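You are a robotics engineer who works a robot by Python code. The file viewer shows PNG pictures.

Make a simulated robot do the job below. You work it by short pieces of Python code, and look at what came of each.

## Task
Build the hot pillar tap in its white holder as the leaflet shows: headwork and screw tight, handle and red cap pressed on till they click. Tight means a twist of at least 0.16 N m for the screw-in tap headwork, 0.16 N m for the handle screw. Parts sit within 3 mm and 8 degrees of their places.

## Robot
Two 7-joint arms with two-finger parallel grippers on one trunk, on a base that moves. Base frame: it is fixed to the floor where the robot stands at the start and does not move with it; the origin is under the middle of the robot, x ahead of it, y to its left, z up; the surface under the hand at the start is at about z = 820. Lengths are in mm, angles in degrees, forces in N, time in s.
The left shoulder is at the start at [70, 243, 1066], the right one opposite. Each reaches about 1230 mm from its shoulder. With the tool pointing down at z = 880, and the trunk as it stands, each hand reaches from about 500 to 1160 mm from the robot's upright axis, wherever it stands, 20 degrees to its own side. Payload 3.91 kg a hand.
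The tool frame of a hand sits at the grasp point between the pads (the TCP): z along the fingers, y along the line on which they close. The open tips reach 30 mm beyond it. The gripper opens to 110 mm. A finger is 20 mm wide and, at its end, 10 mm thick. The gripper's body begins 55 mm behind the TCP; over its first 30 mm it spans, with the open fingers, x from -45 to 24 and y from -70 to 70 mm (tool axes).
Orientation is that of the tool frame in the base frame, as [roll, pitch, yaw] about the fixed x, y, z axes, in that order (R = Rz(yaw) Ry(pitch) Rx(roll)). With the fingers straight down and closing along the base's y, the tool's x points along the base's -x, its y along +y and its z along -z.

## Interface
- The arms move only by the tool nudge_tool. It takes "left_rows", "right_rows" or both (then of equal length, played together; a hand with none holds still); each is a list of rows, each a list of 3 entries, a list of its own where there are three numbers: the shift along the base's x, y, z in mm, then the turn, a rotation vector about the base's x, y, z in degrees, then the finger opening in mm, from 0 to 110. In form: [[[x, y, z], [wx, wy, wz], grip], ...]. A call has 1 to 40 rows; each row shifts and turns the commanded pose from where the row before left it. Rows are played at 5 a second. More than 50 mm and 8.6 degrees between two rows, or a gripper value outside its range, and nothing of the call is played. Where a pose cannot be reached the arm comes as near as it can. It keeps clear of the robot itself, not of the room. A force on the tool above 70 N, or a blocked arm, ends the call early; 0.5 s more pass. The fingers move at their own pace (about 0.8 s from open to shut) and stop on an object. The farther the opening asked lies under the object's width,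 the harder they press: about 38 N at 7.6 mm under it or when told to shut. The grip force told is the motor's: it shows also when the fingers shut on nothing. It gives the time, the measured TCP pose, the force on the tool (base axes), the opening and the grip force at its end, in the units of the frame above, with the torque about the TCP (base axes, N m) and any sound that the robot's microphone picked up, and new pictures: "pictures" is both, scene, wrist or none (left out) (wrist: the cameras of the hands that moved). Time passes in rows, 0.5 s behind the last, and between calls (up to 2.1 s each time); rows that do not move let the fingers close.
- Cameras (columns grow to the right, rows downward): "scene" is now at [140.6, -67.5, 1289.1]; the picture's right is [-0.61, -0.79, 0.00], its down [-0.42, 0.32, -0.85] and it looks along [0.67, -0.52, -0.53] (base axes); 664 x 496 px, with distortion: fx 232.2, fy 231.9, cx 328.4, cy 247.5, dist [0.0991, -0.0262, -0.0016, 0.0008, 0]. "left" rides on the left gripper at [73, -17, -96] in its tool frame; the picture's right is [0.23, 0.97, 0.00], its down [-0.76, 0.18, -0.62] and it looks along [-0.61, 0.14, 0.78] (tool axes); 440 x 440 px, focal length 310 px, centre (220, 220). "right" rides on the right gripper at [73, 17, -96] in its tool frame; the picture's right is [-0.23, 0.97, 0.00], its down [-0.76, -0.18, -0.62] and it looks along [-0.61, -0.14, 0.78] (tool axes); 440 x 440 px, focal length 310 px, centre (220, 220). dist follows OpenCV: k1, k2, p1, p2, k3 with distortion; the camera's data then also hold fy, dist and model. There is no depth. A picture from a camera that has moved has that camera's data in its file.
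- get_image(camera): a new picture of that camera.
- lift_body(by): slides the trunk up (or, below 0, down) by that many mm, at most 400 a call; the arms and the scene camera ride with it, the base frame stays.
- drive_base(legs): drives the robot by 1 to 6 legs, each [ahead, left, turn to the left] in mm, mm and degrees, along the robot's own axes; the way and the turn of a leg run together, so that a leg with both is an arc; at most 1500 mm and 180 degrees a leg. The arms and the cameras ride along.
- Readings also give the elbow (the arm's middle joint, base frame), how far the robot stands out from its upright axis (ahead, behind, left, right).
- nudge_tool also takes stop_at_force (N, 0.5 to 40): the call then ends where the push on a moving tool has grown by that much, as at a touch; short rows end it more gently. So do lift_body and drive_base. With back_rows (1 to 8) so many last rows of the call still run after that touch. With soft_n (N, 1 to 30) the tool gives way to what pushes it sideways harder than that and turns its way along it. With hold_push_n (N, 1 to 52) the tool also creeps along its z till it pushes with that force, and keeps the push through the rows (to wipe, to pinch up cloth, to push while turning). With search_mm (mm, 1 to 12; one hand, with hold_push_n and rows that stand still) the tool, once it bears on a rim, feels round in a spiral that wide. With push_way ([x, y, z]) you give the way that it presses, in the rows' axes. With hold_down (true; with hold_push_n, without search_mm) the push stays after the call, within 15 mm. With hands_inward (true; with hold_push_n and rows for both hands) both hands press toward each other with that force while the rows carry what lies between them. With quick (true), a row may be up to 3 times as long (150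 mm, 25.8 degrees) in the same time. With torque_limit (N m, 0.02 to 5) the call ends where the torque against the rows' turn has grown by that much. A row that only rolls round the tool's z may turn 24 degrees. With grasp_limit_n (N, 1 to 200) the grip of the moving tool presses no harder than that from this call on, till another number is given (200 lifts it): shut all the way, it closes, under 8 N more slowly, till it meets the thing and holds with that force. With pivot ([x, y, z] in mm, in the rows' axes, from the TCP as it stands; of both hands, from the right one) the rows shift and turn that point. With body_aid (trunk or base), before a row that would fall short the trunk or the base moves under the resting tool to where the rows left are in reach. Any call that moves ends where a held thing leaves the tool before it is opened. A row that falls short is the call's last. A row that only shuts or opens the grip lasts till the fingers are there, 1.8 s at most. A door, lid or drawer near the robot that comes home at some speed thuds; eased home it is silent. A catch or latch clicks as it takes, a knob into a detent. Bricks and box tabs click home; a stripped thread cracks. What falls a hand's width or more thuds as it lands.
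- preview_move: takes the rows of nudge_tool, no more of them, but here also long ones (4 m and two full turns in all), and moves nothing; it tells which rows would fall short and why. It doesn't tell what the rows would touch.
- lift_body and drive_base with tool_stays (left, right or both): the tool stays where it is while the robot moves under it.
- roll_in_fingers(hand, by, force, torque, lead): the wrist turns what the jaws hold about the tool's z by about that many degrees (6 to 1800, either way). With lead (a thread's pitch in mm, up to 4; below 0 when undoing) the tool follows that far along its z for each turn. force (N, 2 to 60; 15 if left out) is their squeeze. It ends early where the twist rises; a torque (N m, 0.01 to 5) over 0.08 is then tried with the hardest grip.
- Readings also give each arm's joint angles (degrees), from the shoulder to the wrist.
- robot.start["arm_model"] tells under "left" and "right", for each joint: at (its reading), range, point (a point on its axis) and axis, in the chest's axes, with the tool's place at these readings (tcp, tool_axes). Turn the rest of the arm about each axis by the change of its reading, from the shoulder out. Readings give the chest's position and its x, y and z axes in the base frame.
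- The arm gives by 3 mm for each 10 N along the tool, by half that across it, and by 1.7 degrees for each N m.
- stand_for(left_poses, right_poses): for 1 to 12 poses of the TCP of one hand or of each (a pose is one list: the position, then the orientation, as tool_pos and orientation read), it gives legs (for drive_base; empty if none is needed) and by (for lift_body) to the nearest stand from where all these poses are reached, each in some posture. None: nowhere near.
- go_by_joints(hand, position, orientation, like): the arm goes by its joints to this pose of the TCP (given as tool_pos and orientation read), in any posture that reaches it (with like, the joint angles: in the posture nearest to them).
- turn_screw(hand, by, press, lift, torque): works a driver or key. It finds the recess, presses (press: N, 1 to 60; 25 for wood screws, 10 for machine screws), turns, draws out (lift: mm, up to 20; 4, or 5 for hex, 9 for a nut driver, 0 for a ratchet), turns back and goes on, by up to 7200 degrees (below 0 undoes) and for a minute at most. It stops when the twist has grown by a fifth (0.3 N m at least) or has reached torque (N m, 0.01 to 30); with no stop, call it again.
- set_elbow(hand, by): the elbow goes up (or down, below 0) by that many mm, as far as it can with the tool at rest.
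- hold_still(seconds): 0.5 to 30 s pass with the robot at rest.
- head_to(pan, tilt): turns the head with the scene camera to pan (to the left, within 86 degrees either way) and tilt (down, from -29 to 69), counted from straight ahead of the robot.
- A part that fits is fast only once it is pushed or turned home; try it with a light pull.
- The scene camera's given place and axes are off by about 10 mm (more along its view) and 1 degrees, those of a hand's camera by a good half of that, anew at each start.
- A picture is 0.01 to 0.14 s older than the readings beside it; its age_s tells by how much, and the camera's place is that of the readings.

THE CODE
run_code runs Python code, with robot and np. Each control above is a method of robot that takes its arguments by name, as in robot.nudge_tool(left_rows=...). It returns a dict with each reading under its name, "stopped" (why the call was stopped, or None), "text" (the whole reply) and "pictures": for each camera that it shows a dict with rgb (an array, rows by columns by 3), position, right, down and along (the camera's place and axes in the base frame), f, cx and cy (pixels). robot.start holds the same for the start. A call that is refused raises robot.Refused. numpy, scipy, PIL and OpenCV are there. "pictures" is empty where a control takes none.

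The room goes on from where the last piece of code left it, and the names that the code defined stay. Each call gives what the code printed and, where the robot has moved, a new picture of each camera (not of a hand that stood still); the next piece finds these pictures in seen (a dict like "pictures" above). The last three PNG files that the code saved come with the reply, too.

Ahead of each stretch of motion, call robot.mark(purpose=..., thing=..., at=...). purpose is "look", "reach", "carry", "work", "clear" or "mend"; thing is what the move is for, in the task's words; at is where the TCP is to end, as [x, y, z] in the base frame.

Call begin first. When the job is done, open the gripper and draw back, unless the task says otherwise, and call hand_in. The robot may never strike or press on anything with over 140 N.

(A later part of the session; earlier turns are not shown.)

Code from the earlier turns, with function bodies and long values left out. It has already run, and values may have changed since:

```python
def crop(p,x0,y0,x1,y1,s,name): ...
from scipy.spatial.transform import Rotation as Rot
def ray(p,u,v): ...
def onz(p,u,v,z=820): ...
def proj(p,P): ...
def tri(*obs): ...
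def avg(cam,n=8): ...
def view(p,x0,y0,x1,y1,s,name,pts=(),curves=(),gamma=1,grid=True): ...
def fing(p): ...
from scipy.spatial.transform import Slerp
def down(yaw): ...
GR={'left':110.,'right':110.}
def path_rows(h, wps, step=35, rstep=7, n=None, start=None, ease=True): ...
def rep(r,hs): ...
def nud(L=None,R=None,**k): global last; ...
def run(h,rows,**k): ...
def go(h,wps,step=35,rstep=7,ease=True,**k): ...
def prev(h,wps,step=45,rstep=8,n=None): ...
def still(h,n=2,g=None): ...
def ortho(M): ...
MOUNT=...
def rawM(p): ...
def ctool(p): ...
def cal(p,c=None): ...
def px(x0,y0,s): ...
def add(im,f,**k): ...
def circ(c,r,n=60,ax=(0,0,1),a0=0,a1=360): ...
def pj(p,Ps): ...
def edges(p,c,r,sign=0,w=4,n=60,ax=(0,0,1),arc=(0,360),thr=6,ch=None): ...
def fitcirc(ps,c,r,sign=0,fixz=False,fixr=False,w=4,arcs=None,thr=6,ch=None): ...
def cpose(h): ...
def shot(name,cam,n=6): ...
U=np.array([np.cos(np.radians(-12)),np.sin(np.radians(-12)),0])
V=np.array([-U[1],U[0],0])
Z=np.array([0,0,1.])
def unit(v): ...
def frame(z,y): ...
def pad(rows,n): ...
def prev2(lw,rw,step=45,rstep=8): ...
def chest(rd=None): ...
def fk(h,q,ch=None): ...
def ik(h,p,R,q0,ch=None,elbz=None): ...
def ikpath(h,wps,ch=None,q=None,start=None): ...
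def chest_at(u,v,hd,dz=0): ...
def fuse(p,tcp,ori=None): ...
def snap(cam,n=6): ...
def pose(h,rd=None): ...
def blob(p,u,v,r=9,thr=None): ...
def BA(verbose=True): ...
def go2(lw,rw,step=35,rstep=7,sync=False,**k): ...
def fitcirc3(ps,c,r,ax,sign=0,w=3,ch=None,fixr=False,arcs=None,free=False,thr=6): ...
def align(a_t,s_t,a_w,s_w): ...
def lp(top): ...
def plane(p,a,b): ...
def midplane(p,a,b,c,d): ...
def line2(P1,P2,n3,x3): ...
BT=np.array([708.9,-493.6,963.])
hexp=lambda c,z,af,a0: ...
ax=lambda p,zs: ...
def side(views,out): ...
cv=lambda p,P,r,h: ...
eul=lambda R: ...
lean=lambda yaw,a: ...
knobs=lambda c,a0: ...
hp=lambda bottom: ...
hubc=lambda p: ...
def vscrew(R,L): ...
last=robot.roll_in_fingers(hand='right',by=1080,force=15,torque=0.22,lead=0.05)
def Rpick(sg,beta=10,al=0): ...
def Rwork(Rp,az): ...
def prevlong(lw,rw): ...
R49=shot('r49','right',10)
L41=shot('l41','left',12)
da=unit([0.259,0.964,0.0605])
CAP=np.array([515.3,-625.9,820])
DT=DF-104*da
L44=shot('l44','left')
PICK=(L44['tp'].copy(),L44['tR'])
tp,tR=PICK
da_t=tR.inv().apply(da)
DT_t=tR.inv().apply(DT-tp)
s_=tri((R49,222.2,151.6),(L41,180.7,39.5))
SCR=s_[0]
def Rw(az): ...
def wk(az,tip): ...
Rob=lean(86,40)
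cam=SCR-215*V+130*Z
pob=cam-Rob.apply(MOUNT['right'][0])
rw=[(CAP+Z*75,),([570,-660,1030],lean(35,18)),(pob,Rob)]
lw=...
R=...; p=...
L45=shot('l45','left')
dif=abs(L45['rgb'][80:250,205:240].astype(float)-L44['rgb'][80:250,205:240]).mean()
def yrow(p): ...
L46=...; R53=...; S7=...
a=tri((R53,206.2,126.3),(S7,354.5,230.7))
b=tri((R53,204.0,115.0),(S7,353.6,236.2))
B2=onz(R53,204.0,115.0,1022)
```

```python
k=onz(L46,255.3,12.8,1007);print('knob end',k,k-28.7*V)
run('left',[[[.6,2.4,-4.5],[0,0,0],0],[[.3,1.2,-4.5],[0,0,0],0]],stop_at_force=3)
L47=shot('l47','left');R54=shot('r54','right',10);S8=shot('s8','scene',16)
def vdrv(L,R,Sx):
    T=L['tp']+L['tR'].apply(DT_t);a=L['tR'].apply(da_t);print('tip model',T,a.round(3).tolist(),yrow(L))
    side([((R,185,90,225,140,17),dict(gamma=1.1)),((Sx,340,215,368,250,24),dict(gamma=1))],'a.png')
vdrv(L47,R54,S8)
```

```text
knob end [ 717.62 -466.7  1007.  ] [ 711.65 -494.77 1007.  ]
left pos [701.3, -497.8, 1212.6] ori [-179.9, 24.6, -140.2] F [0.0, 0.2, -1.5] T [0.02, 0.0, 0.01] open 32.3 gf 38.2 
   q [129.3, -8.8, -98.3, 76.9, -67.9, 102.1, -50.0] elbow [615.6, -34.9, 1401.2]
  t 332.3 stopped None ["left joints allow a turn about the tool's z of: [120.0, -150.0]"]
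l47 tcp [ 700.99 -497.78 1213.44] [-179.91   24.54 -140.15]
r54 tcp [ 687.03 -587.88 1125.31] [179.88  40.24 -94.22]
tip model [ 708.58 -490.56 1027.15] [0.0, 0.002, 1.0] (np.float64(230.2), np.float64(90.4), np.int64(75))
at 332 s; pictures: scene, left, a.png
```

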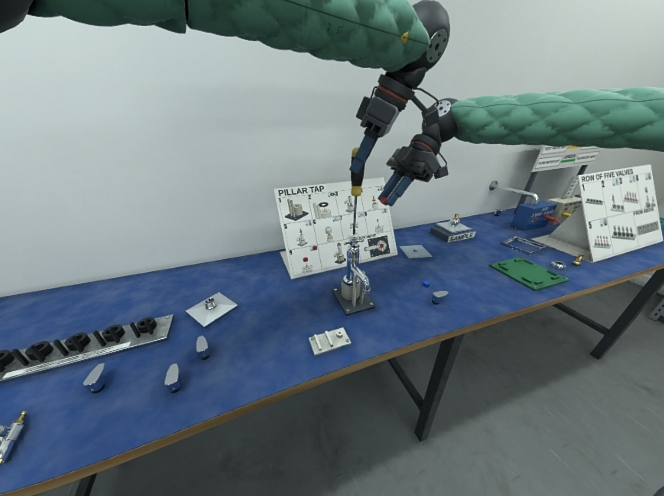

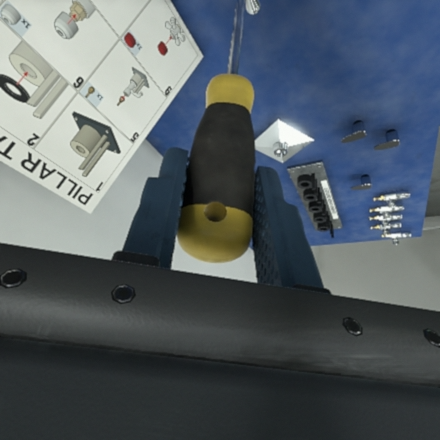

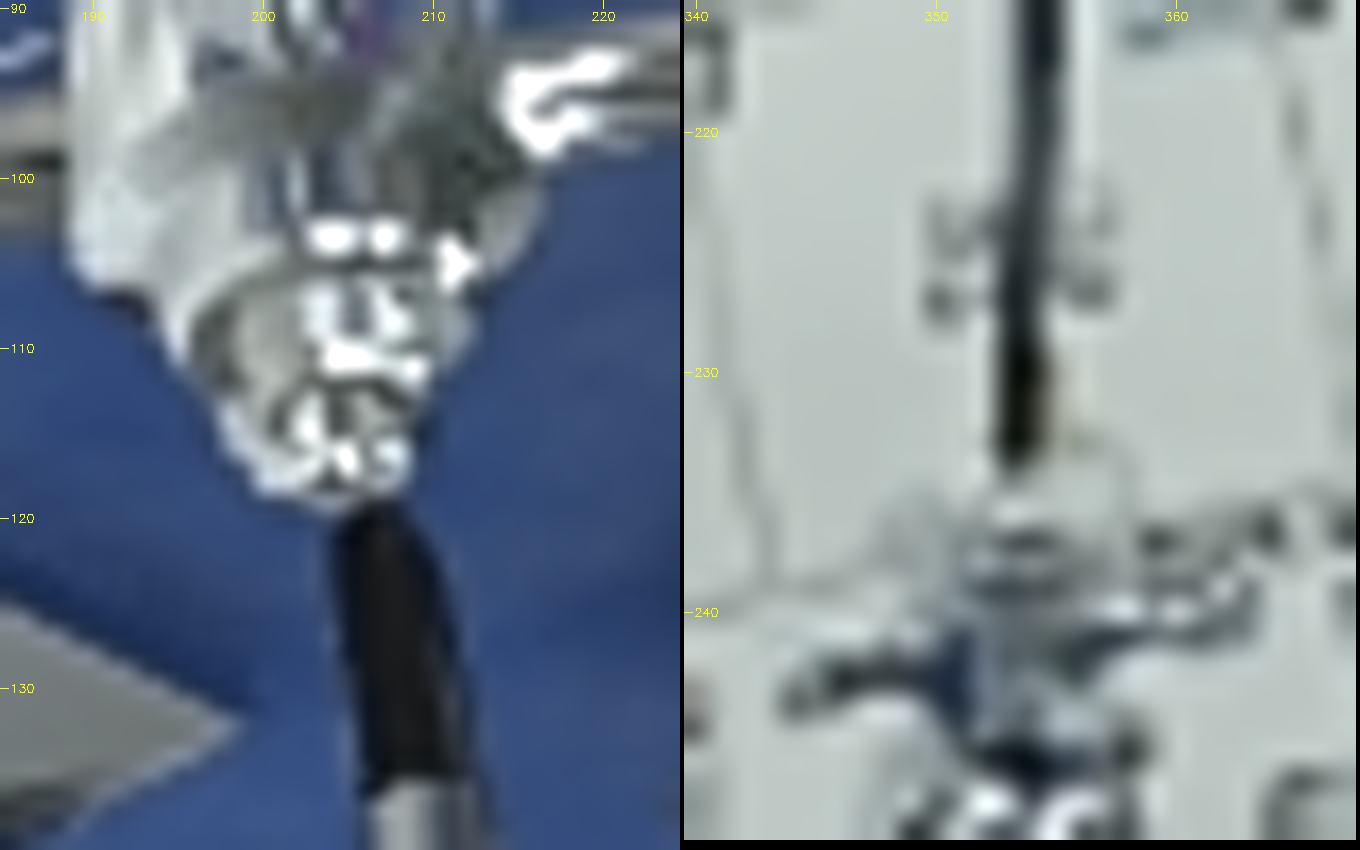

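```python
a=tri((R54,206.1,119.3),(S8,353.2,233.9));b=tri((R54,204.3,114.8),(S8,353.9,236.3));print(a,b,(b[0]-a[0])@U,(b[0]-a[0])@V)
d=1.1*U-2.5*V
run('left',[[(d-1*Z).tolist(),[0,0,0],0]]+[[[0,0,-1],[0,0,0],0]]*10,stop_at_force=2.5)
L48=shot('l48','left');R55=shot('r55','right',10);S9=shot('s9','scene',16);vdrv(L48,R55,S9)
```

```text
(array([ 707.25, -495.21, 1028.24]), [0.1, 0.1]) (array([ 706.78, -496.02, 1022.97]), [1.9, 1.9]) -0.2932740248854716 -0.8915556099490815
left pos [702.0, -499.5, 1206.7] ori [-180.0, 24.6, -140.2] F [0.6, 0.5, -0.6] T [0.09, -0.07, 0.0] open 32.2 gf 38.0 
   q [128.9, -9.0, -98.5, 76.9, -68.2, 101.9, -49.9] elbow [618.9, -40.8, 1397.6]
  t 334.5 stopped stopped in row 9 (left hand): the force on the tool changed by as much as was asked; the commanded pose now lies on the row's line, as far along as the tool got ["left joints allow a turn about the tool's z of: [120.0, -150.0]", "stopped in row 9 (left hand): the force on the tool changed by as much as was asked; the commanded pose now lies on the row's line, as far along as the tool got"]
l48 tcp [ 701.91 -499.48 1207.44] [ 179.96   24.53 -140.24]
r55 tcp [ 687.13 -587.88 1125.31] [179.87  40.24 -94.23]
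tip model [ 709.22 -491.98 1021.15] [0.002, 0.001, 1.0] (np.float64(230.2), np.float64(90.4), np.int64(75))
at 335 s; pictures: scene, left, a.png
```

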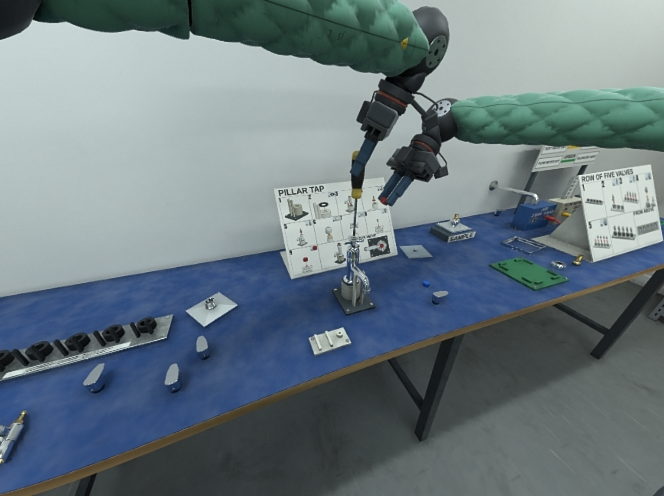

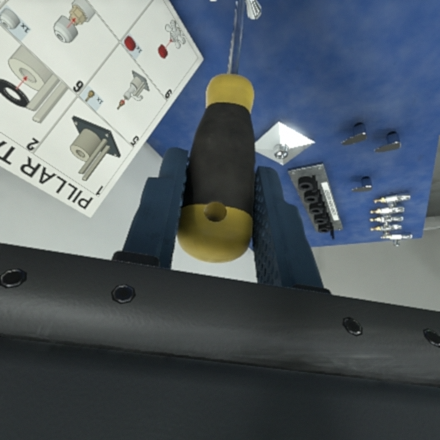

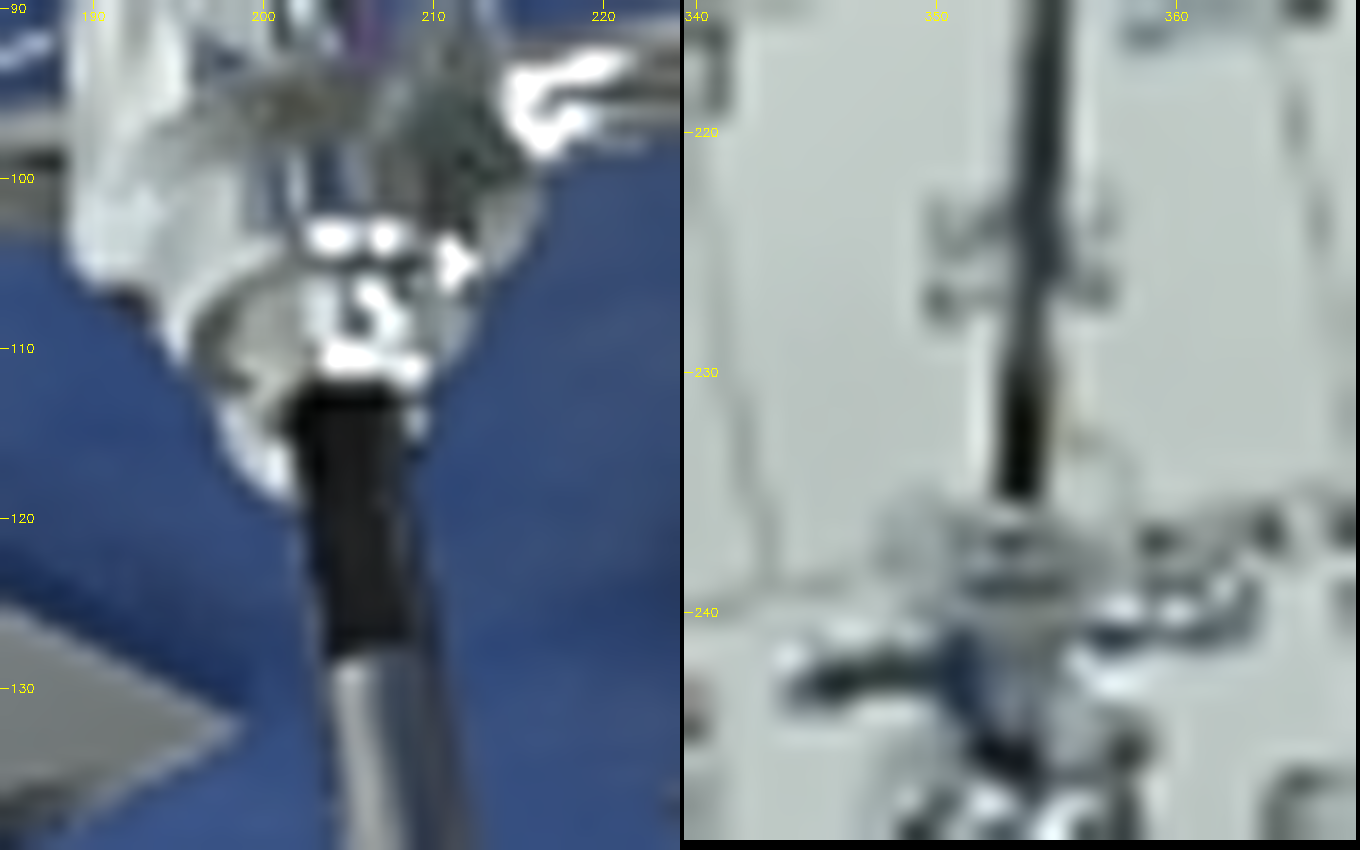

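```python
robot.mark(purpose='work',thing='handle screw',at=[709,-485,1206])
pv=L48['tR'].apply(DT_t).tolist()
run('left',still('left',4)+[[[0,0,0],[0,0,-2.5],0]]*20,hold_push_n=12,push_way=[0,0,-1],pivot=pv,torque_limit=0.24)
L49=shot('l49','left');R56=shot('r56','right',10);S10=shot('s10','scene',16);vdrv(L49,R56,S10)
```

```text
left pos [697.9, -492.9, 1207.1] ori [-179.9, 25.1, 170.2] F [1.2, 0.3, 12.8] T [0.02, -0.34, -0.03] open 32.2 gf 37.7 
   q [124.5, -1.0, -91.4, 89.2, -81.0, 88.3, -89.8] elbow [659.5, 26.9, 1373.0]
  t 339.7 stopped None ["left joints allow a turn about the tool's z of: [80.0, -280.0]"]
l49 tcp [ 698.51 -492.75 1207.23] [-179.93   25.    170.08]
r56 tcp [ 686.77 -587.75 1125.64] [179.83  40.19 -94.17]
tip model [ 710.41 -494.06 1021.03] [-0.006, 0.002, 1.0] (np.float64(229.5), np.float64(90.6), np.int64(75))
at 340 s; pictures: scene, left, a.png
```

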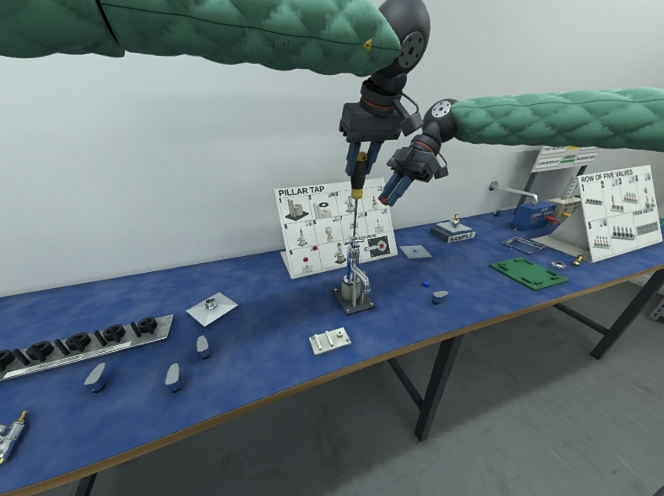

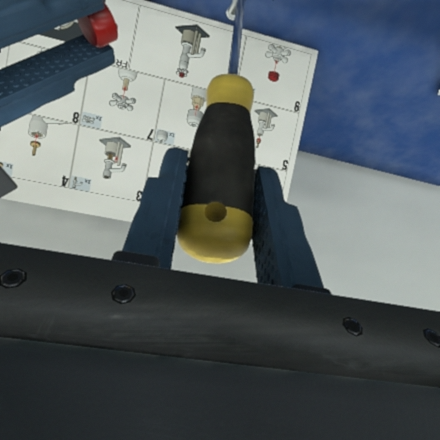

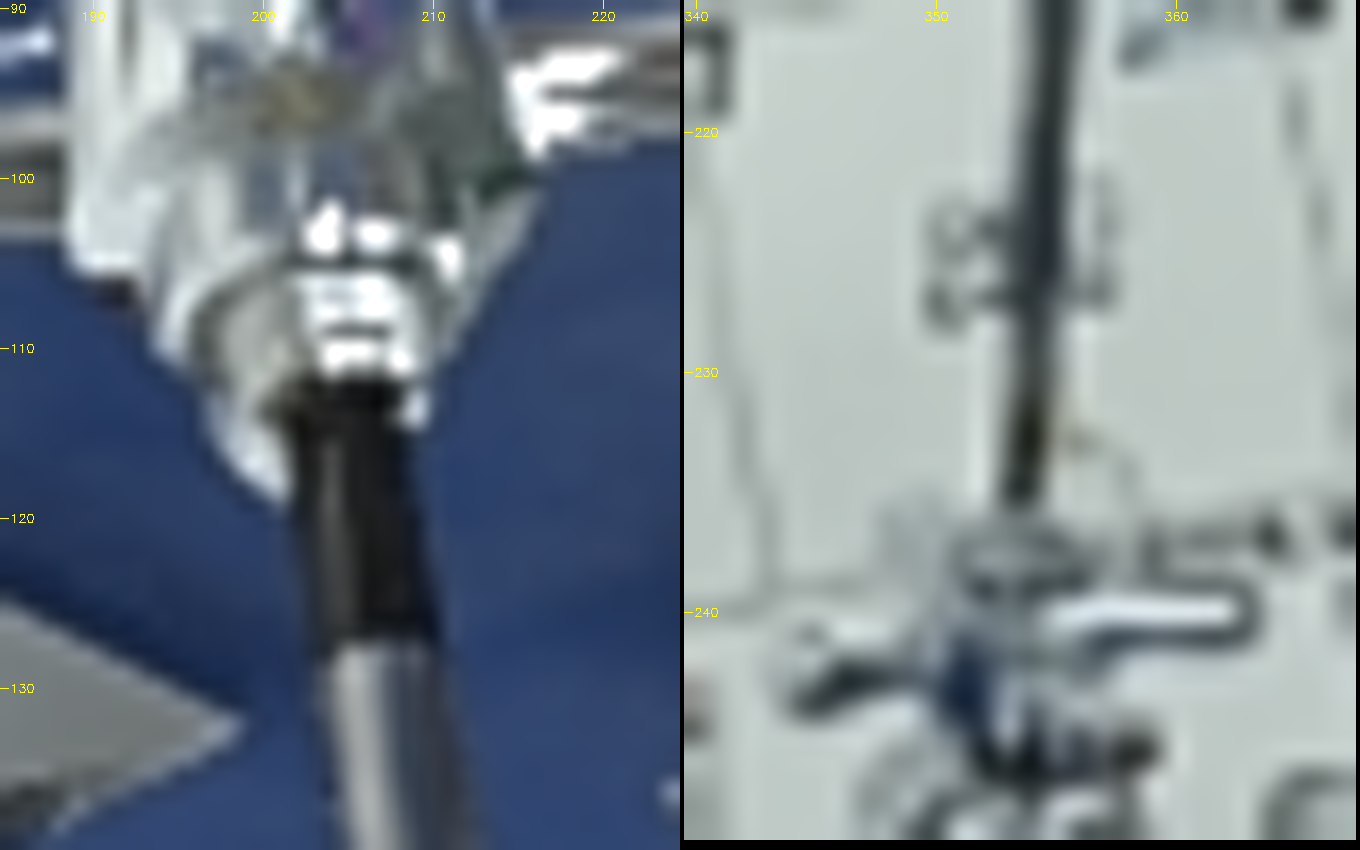

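```python
pv=L49['tR'].apply(DT_t).tolist()
run('left',[[[0,0,0],[0,0,-2.5],0]]*29,pivot=pv,torque_limit=0.24)
L50=shot('l50','left');R57=shot('r57','right',10);S11=shot('s11','scene',16);vdrv(L50,R57,S11)
```

```text
left pos [702.3, -488.6, 1206.3] ori [-179.8, 24.9, 133.9] F [0.4, 0.4, -0.4] T [0.08, -0.03, 0.04] open 32.2 gf 38.0 
   q [117.7, 4.4, -84.9, 93.2, -82.7, 80.2, -124.1] elbow [699.9, 71.4, 1324.1]
  t 344.8 stopped stopped in row 16 (left hand): the torque grew by the amount asked; the commanded pose is now the measured one ["left joints allow a turn about the tool's z of: [40.0, -340.0]", 'stopped in row 16 (left hand): the torque grew by the amount asked; the commanded pose is now the measured one']
l50 tcp [ 702.25 -488.8  1206.51] [-179.74   24.87  133.84]
r57 tcp [ 687.2  -588.55 1125.77] [179.81  40.18 -94.22]
tip model [ 710.37 -496.99 1020.28] [0.0, 0.006, 1.0] (np.float64(229.1), np.float64(90.3), np.int64(75))
at 345 s; pictures: scene, left, a.png
```

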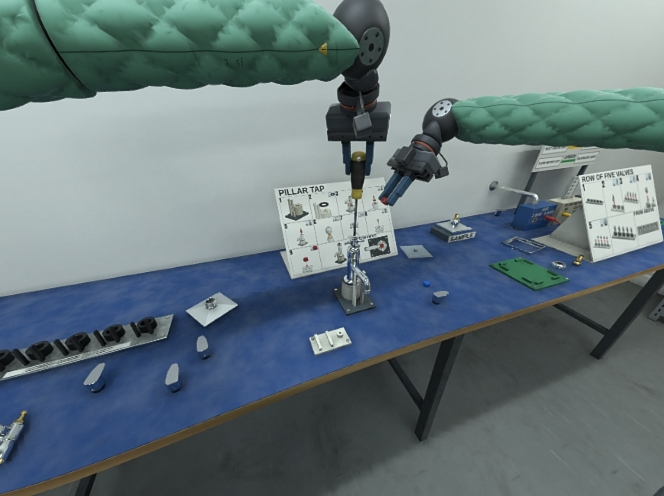

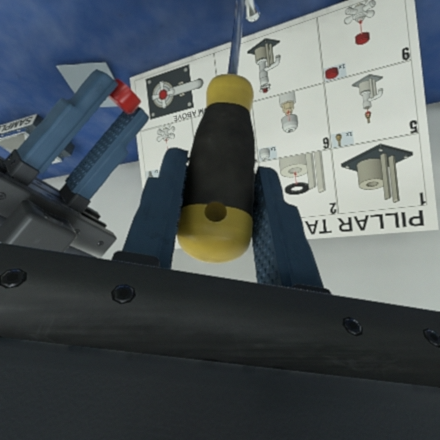

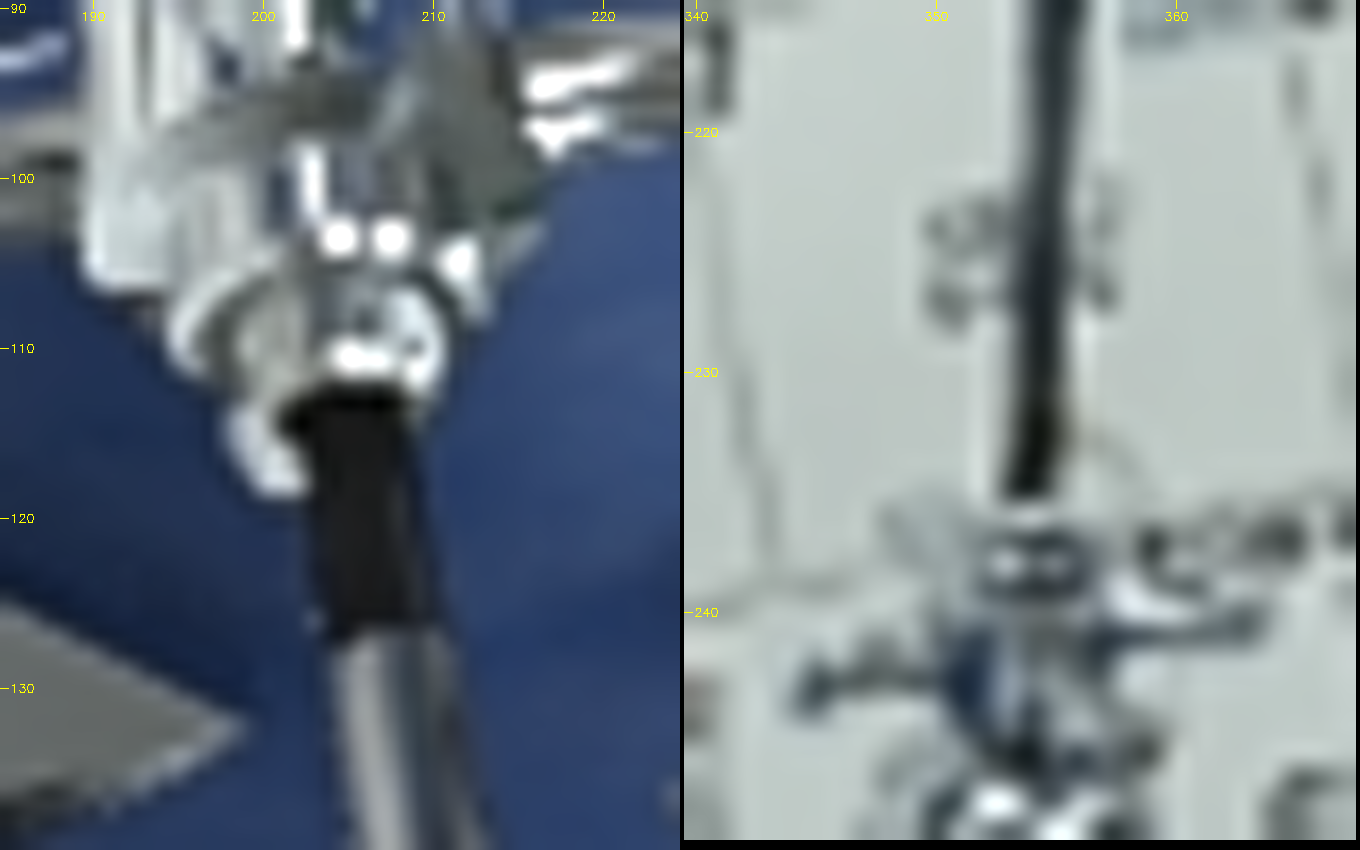

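```python
def axtorque(n=4):
    global last
    F=[];T=[]
    for i in range(n):
        last=robot.hold_still(seconds=.5);F.append(last['left_mean force']);T.append(last['left_wrist_torque'])
    F=np.mean(F,0);Tm=np.mean(T,0);r_=pose('left')[1].apply(DT_t)/1000
    print('F',F,'Tz each',[t[2] for t in T],'about shaft %.3f'%(Tm[2]-np.cross(r_,F)[2]))
pv=L50['tR'].apply(DT_t).tolist()
run('left',[[[0,0,-2],[0,0,0],0]]*3+[[[0,0,0],[0,0,-.8],0]]*4,pivot=pv,torque_limit=0.3)
axtorque(3)
```

```text
left pos [703.2, -486.1, 1205.7] ori [-179.4, 25.3, 130.9] F [-0.8, 0.0, 12.6] T [-0.19, -0.06, 0.29] open 32.2 gf 37.8 
   q [116.9, 4.9, -84.4, 93.5, -82.8, 79.4, -127.0] elbow [707.1, 73.5, 1318.3]
  t 346.8 stopped None ["left joints allow a turn about the tool's z of: [40.0, -340.0]"]
F [-0.28 -0.33 13.23] Tz each [0.28, 0.3, 0.28] about shaft 0.292
at 348 s; pictures: scene
```

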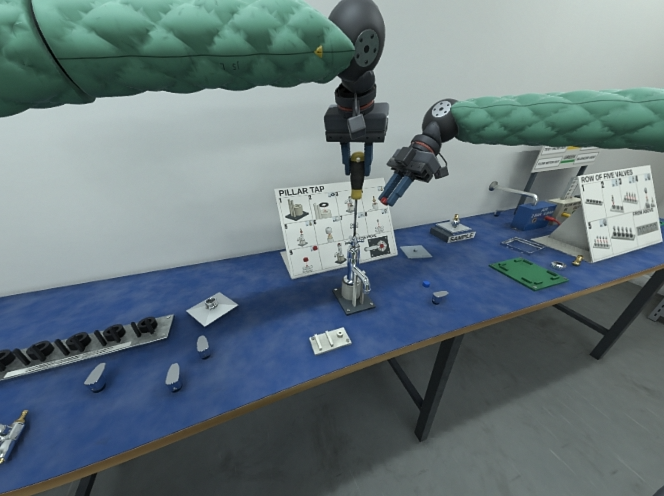

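```python
pv=pose('left')[1].apply(DT_t).tolist()
robot.mark(purpose='carry',thing='screwdriver',at=PICK[0].round().tolist())
run('left',[[[0,0,1],[0,0,1.6],0],[[0,0,5],[0,0,0],0],[[0,0,8],[0,0,0],0],[[0,0,18],[0,0,0],0]],pivot=pv)
R58=shot('r58','right',10);L51=shot('l51','left')
view(R58,150,0,310,140,7,'b.png')
tp,tR=PICK
lw=[wk(-40,SCR+200*V+50*Z),(900*U+200*V+1080*Z,Slerp([0,1],Rot.concatenate([tR,Rw(-30)]))(.5)),(tp+55*Z-14*U,tR),(tp+22*Z-2*U,tR)]
CAPT=np.array([-1.5,0.1,33.0])
rw=[(SCR-75*V+85*Z,lean(70,28)),(SCR+12*Z-down(33).apply(CAPT),down(33))]
a=path_rows('left',lw,38,8);b=path_rows('right',rw,20,6);b=still('right',5)+b;n=max(len(a),len(b));print(len(a),len(b))
_=robot.preview_move(left_rows=pad(a,n),right_rows=pad(b,n));print(_['text'])
if 'every row' in _['text']:
    nud(pad(a,n),pad(b,n))
    L52=shot('l52','left');R59=shot('r59','right',10);S12=shot('s12','scene',16);print(yrow(L52),yrow(L44))
    side([((R59,160,90,285,215,7),dict(gamma=.9,curves=[pj(R59,circ(SCR-9.3*Z,10.9)),pj(R59,circ(R59['tp']+R59['tR'].apply(CAPT),10.3))])),((S12,338,215,372,255,20),{})],'a.png')
```

```text
left pos [701.2, -487.3, 1232.0] ori [-179.7, 24.8, 131.8] F [0.2, 0.2, -1.4] T [0.0, 0.01, -0.01] open 32.2 gf 37.3 
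   q [118.3, 4.3, -83.2, 91.4, -81.2, 81.5, -127.4] elbow [699.6, 72.1, 1331.8]
  t 350.3 stopped None ["left joints allow a turn about the tool's z of: [40.0, -340.0]"]
r58 tcp [ 686.75 -587.78 1126.36] [179.99  40.18 -94.08]
l51 tcp [ 701.58 -488.25 1232.77] [-179.66   24.8   131.74]
26 18
every row is in reach
left pos [1112.0, 89.6, 868.6] ori [179.2, -61.6, -104.2] F [0.1, 0.6, -0.7] T [0.1, 0.0, -0.01] open 32.2 gf 37.8 
   q [83.0, 46.5, -88.9, 63.1, -30.5, 76.7, -89.5] elbow [685.4, 443.1, 1018.0]
right pos [708.3, -495.7, 1066.4] ori [179.7, -0.2, -146.7] F [-0.4, 0.0, 0.8] T [0.03, 0.0, -0.01] open 19.9 gf 22.6 
   q [-25.5, 135.1, 29.9, 117.0, 125.3, -69.9, -0.8] elbow [278.7, -723.9, 1412.3]
  t 356.7 stopped None ["left joints allow a turn about the tool's z of: [90.0, -280.0]", "right joints allow a turn about the tool's z of: [180.0, -180.0]"]
l52 tcp [1111.71   89.66  868.61] [ 179.24  -61.57 -104.2 ]
r59 tcp [ 708.15 -495.24 1066.22] [ 179.76   -0.2  -146.67]
(np.float64(230.4), np.float64(90.4), np.int64(74)) (np.float64(230.8), np.float64(90.3), np.int64(73))
at 357 s; pictures: scene, right, left, b.png, a.png
```

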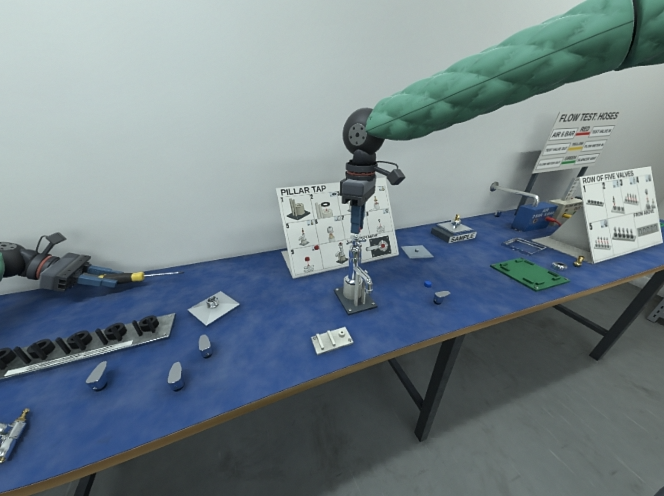

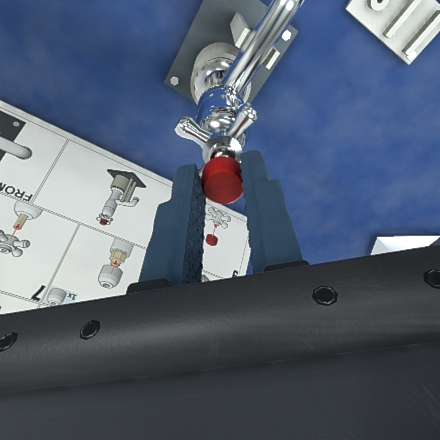

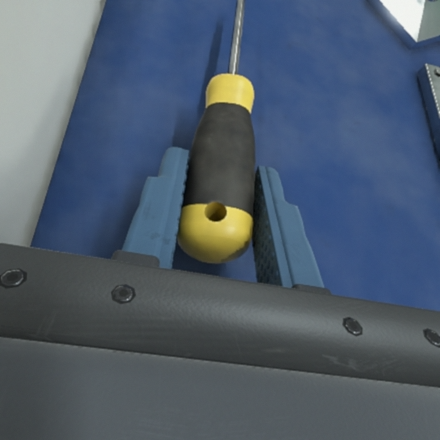

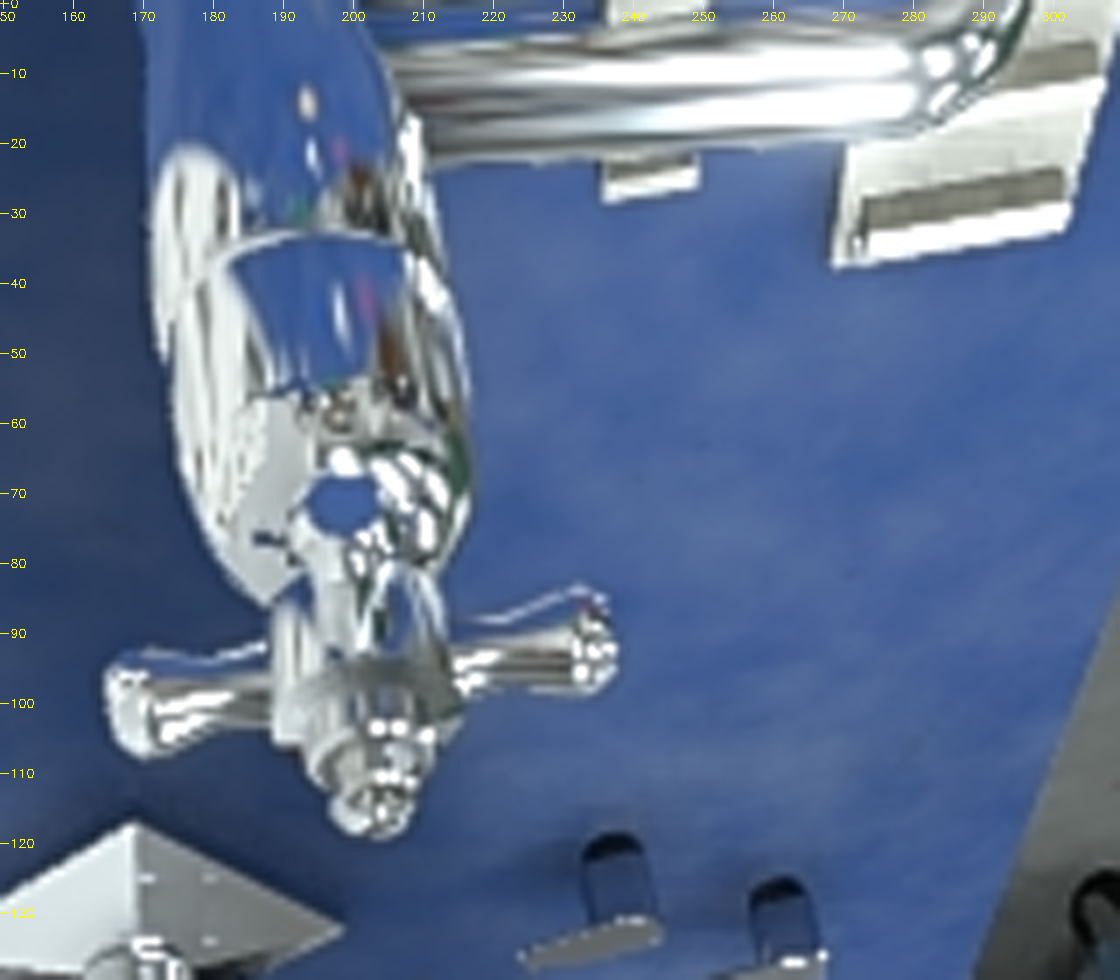

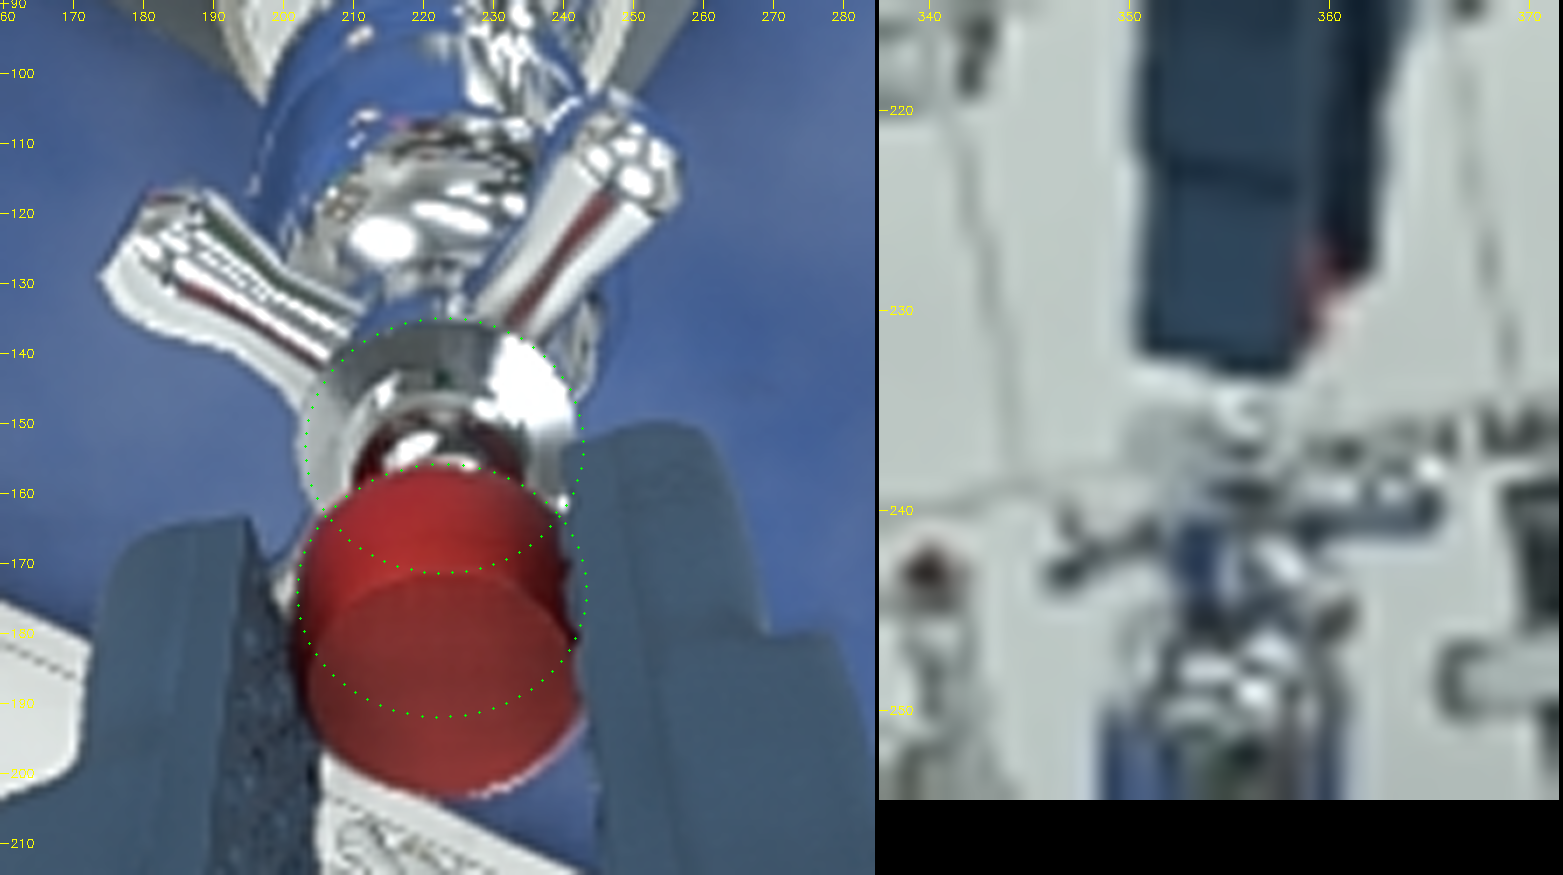

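```python
import inspect
print(pose('left'),pose('right'),GR,PICK,SCR,CAPT)
print(last['text'])
```

```text
(array([1111.71,   89.66,  868.61]), Rotation.from_matrix(array([[-0.12, -0.97, -0.23],
                            [-0.46,  0.26, -0.85],
                            [ 0.88,  0.01, -0.48]]))) (array([ 708.15, -495.24, 1066.22]), Rotation.from_matrix(array([[-0.84, -0.55, -0.01],
                            [-0.55,  0.84,  0.  ],
                            [ 0.  ,  0.  , -1.  ]]))) {'left': 0.0, 'right': 15.0} (array([1112.39,   90.19,  846.01]), Rotation.from_matrix(array([[-0.12, -0.97, -0.23],
                            [-0.46,  0.26, -0.85],
                            [ 0.88,  0.  , -0.47]]))) [ 707.96 -494.23 1022.05] [-1.5  0.1 33. ]
clock: 356.7
left_tool_pos: [1112.0, 89.6, 868.6]
left_orientation: [179.2, -61.6, -104.2]
left_wrist_force: [0.1, 0.6, -0.7]
left_wrist_torque: [0.1, 0.0, -0.01]
left_opening: 32.2
left_grip_force: 37.8
left_joint angles: [83.0, 46.5, -88.9, 63.1, -30.5, 76.7, -89.5]
left_elbow: [685.4, 443.1, 1018.0]
right_tool_pos: [708.3, -495.7, 1066.4]
right_orientation: [179.7, -0.2, -146.7]
right_wrist_force: [-0.4, 0.0, 0.8]
right_wrist_torque: [0.03, 0.0, -0.01]
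right_opening: 19.9
right_grip_force: 22.6
right_joint angles: [-25.5, 135.1, 29.9, 117.0, 125.3, -69.9, -0.8]
right_elbow: [278.7, -723.9, 1412.3]
left joints allow a turn about the tool's z of: [90.0, -280.0]
right joints allow a turn about the tool's z of: [180.0, -180.0]
trunk travel left (down, up): [-515.0, 425.0]
robot x, y, heading: [118.6, -74.4, -10.1]
stands out: [1012.0, 270.0, 689.0, 710.0]
chest position: [129.8, -76.8, 1068.4]
chest axes: [[0.9846, -0.1746, -0.0095], [0.1746, 0.9846, -0.0005], [0.0094, -0.0012, 1.0]]
head pan, tilt: [-22.1, 28.1]
at 357 s; pictures: none, as the robot has not moved
```

```python
pl=shot('L60','left');pr=shot('R60','right');ps=shot('S60','scene')
view(pl,0,0,440,440,2,'/tmp/a.png');view(pr,0,0,440,440,2,'/tmp/b.png');view(ps,0,0,664,496,2,'/tmp/c.png')
```

```text
L60 tcp [1111.71   89.66  868.61] [ 179.24  -61.57 -104.2 ]
R60 tcp [ 708.15 -495.24 1066.22] [ 179.76   -0.2  -146.67]
at 357 s; pictures: a.png, b.png, c.png
```

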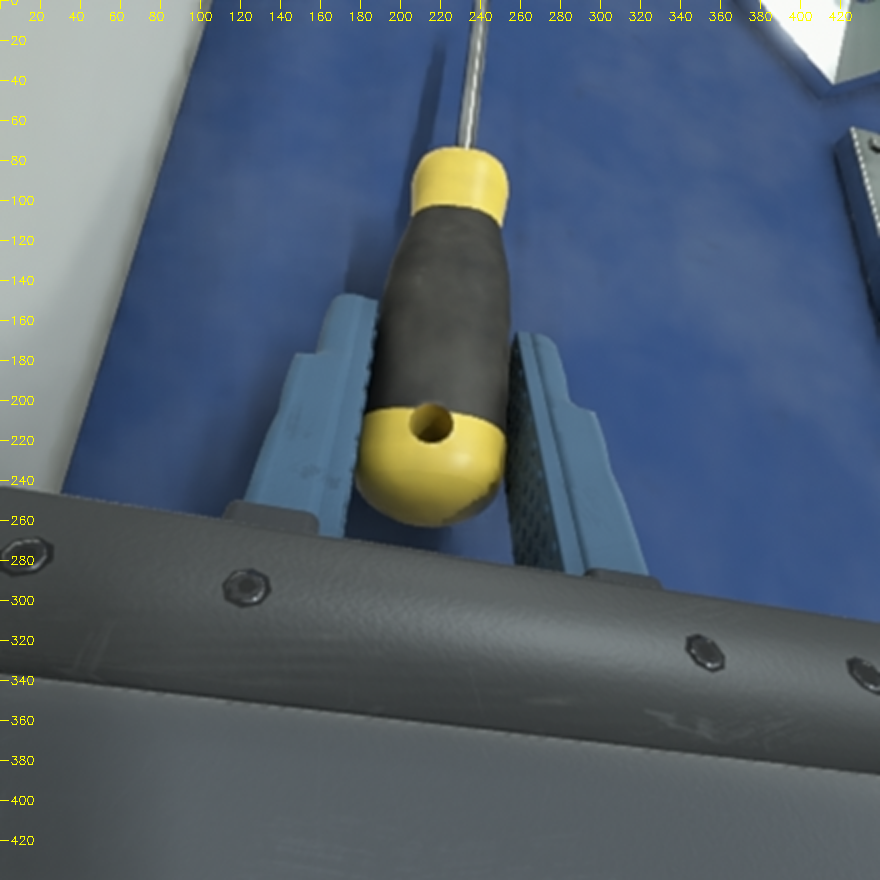

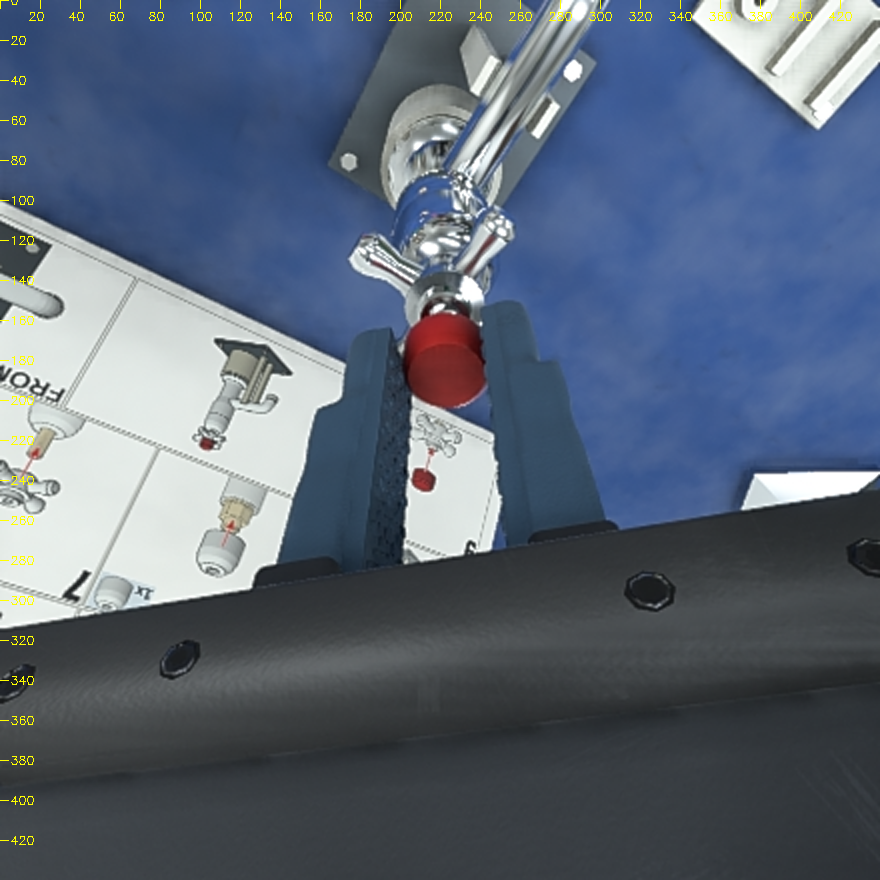

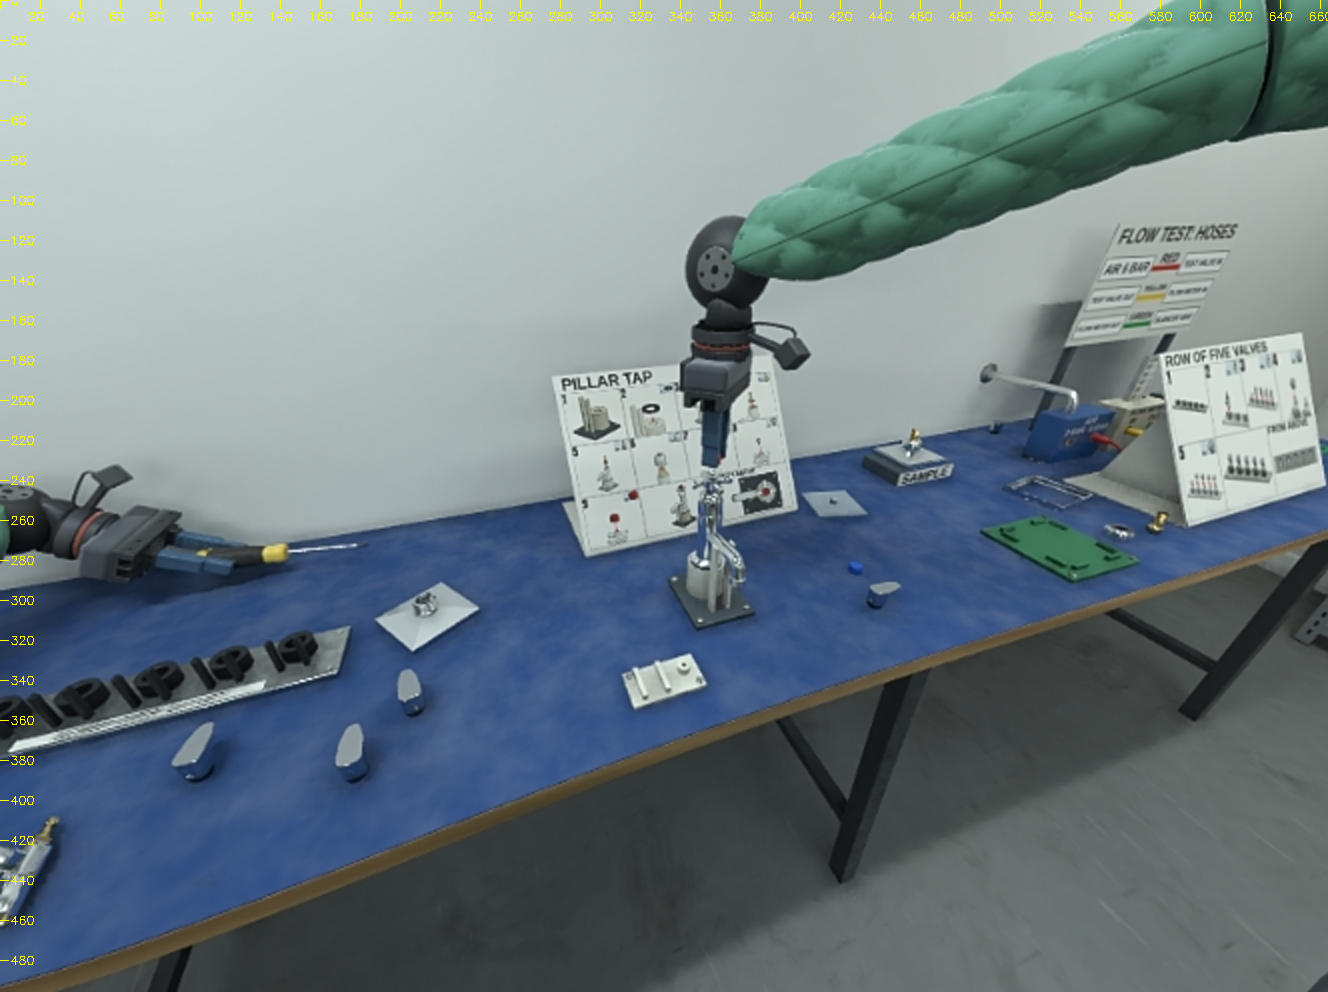

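```python
robot.mark(purpose='carry',thing='screwdriver',at=PICK[0].tolist())
r=go('left',[(PICK[0]-0.3*Z-0.5*U,PICK[1],None)],step=5,stop_at_force=4)
pl=shot('L61','left')
view(pl,0,0,440,440,2,'/tmp/a.png')
```

```text
left pos [1109.7, 90.5, 844.4] ori [179.8, -62.2, -104.7] F [-0.2, 0.6, -0.6] T [0.05, 0.0, 0.01] open 32.2 gf 37.5 
   q [81.1, 46.3, -88.3, 62.6, -30.5, 76.3, -91.3] elbow [682.9, 441.5, 1004.8]
  t 358.2 stopped None ["left joints allow a turn about the tool's z of: [90.0, -280.0]"]
L61 tcp [1109.71   90.78  844.3 ] [ 179.81  -62.14 -104.68]
at 358 s; pictures: scene, left, a.png
```

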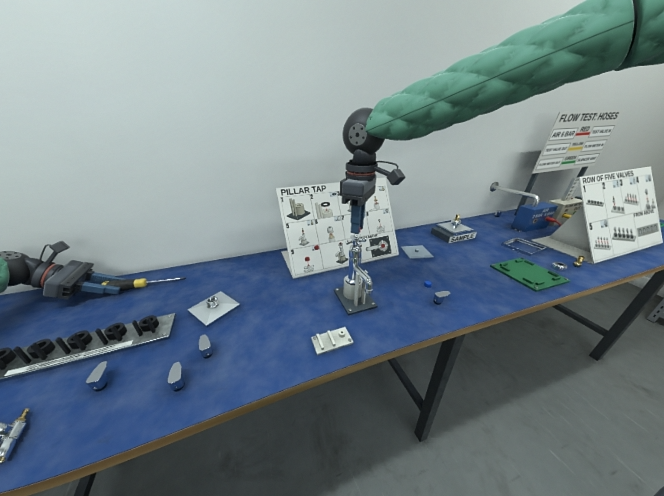

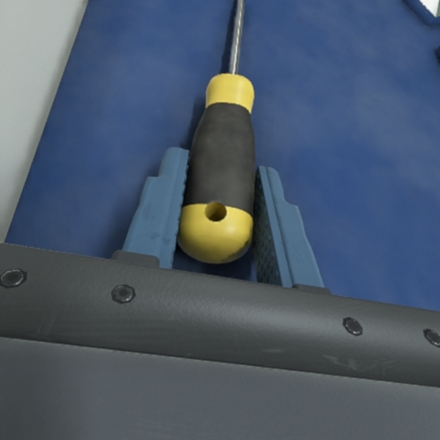

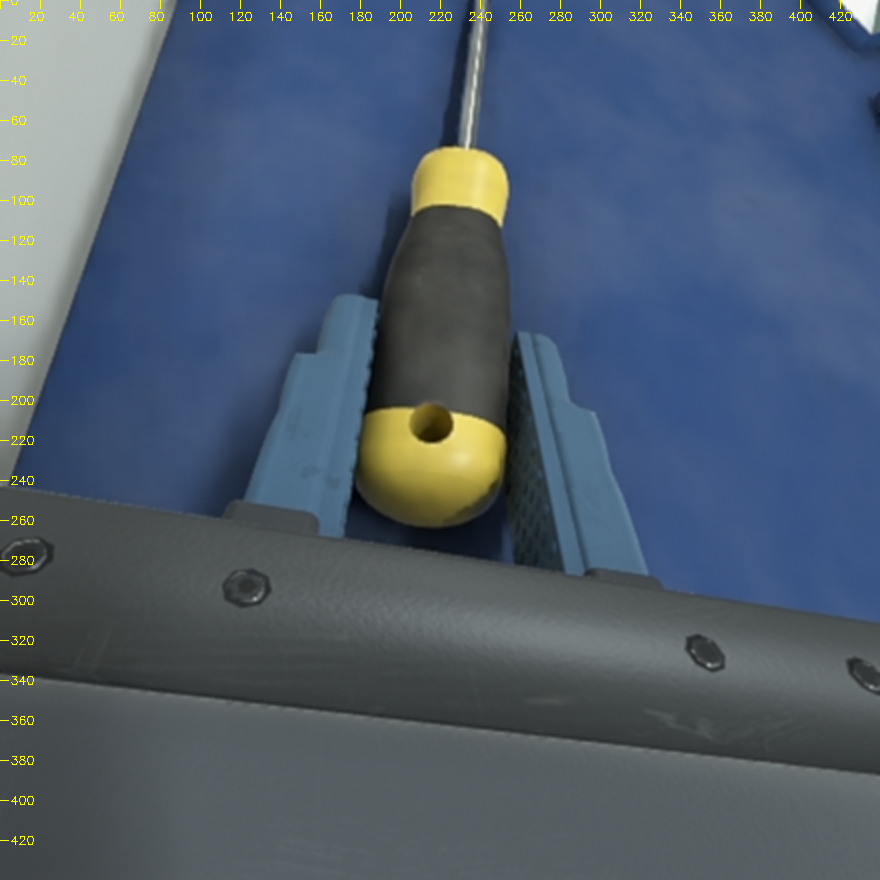

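```python
r=run('left',[[[0,0,-0.8],[0,0,0],0]]*5,stop_at_force=2)
pl=shot('L62','left')
view(pl,0,0,440,440,2,'/tmp/a.png')
```

```text
left pos [1110.0, 91.8, 845.2] ori [179.8, -62.1, -104.8] F [1.0, -0.2, 0.4] T [-0.04, -0.02, 0.04] open 32.2 gf 36.9 
   q [81.0, 46.3, -88.2, 62.5, -30.4, 76.3, -91.3] elbow [687.2, 441.4, 1006.8]
  t 359.4 stopped stopped in row 4 (left hand): the force on the tool changed by as much as was asked; the commanded pose now lies on the row's line, as far along as the tool got ["left joints allow a turn about the tool's z of: [90.0, -280.0]", "stopped in row 4 (left hand): the force on the tool changed by as much as was asked; the commanded pose now lies on the row's line, as far along as the tool got"]
L62 tcp [1109.55   91.62  844.88] [ 179.78  -62.23 -104.7 ]
at 359 s; pictures: scene, a.png
```

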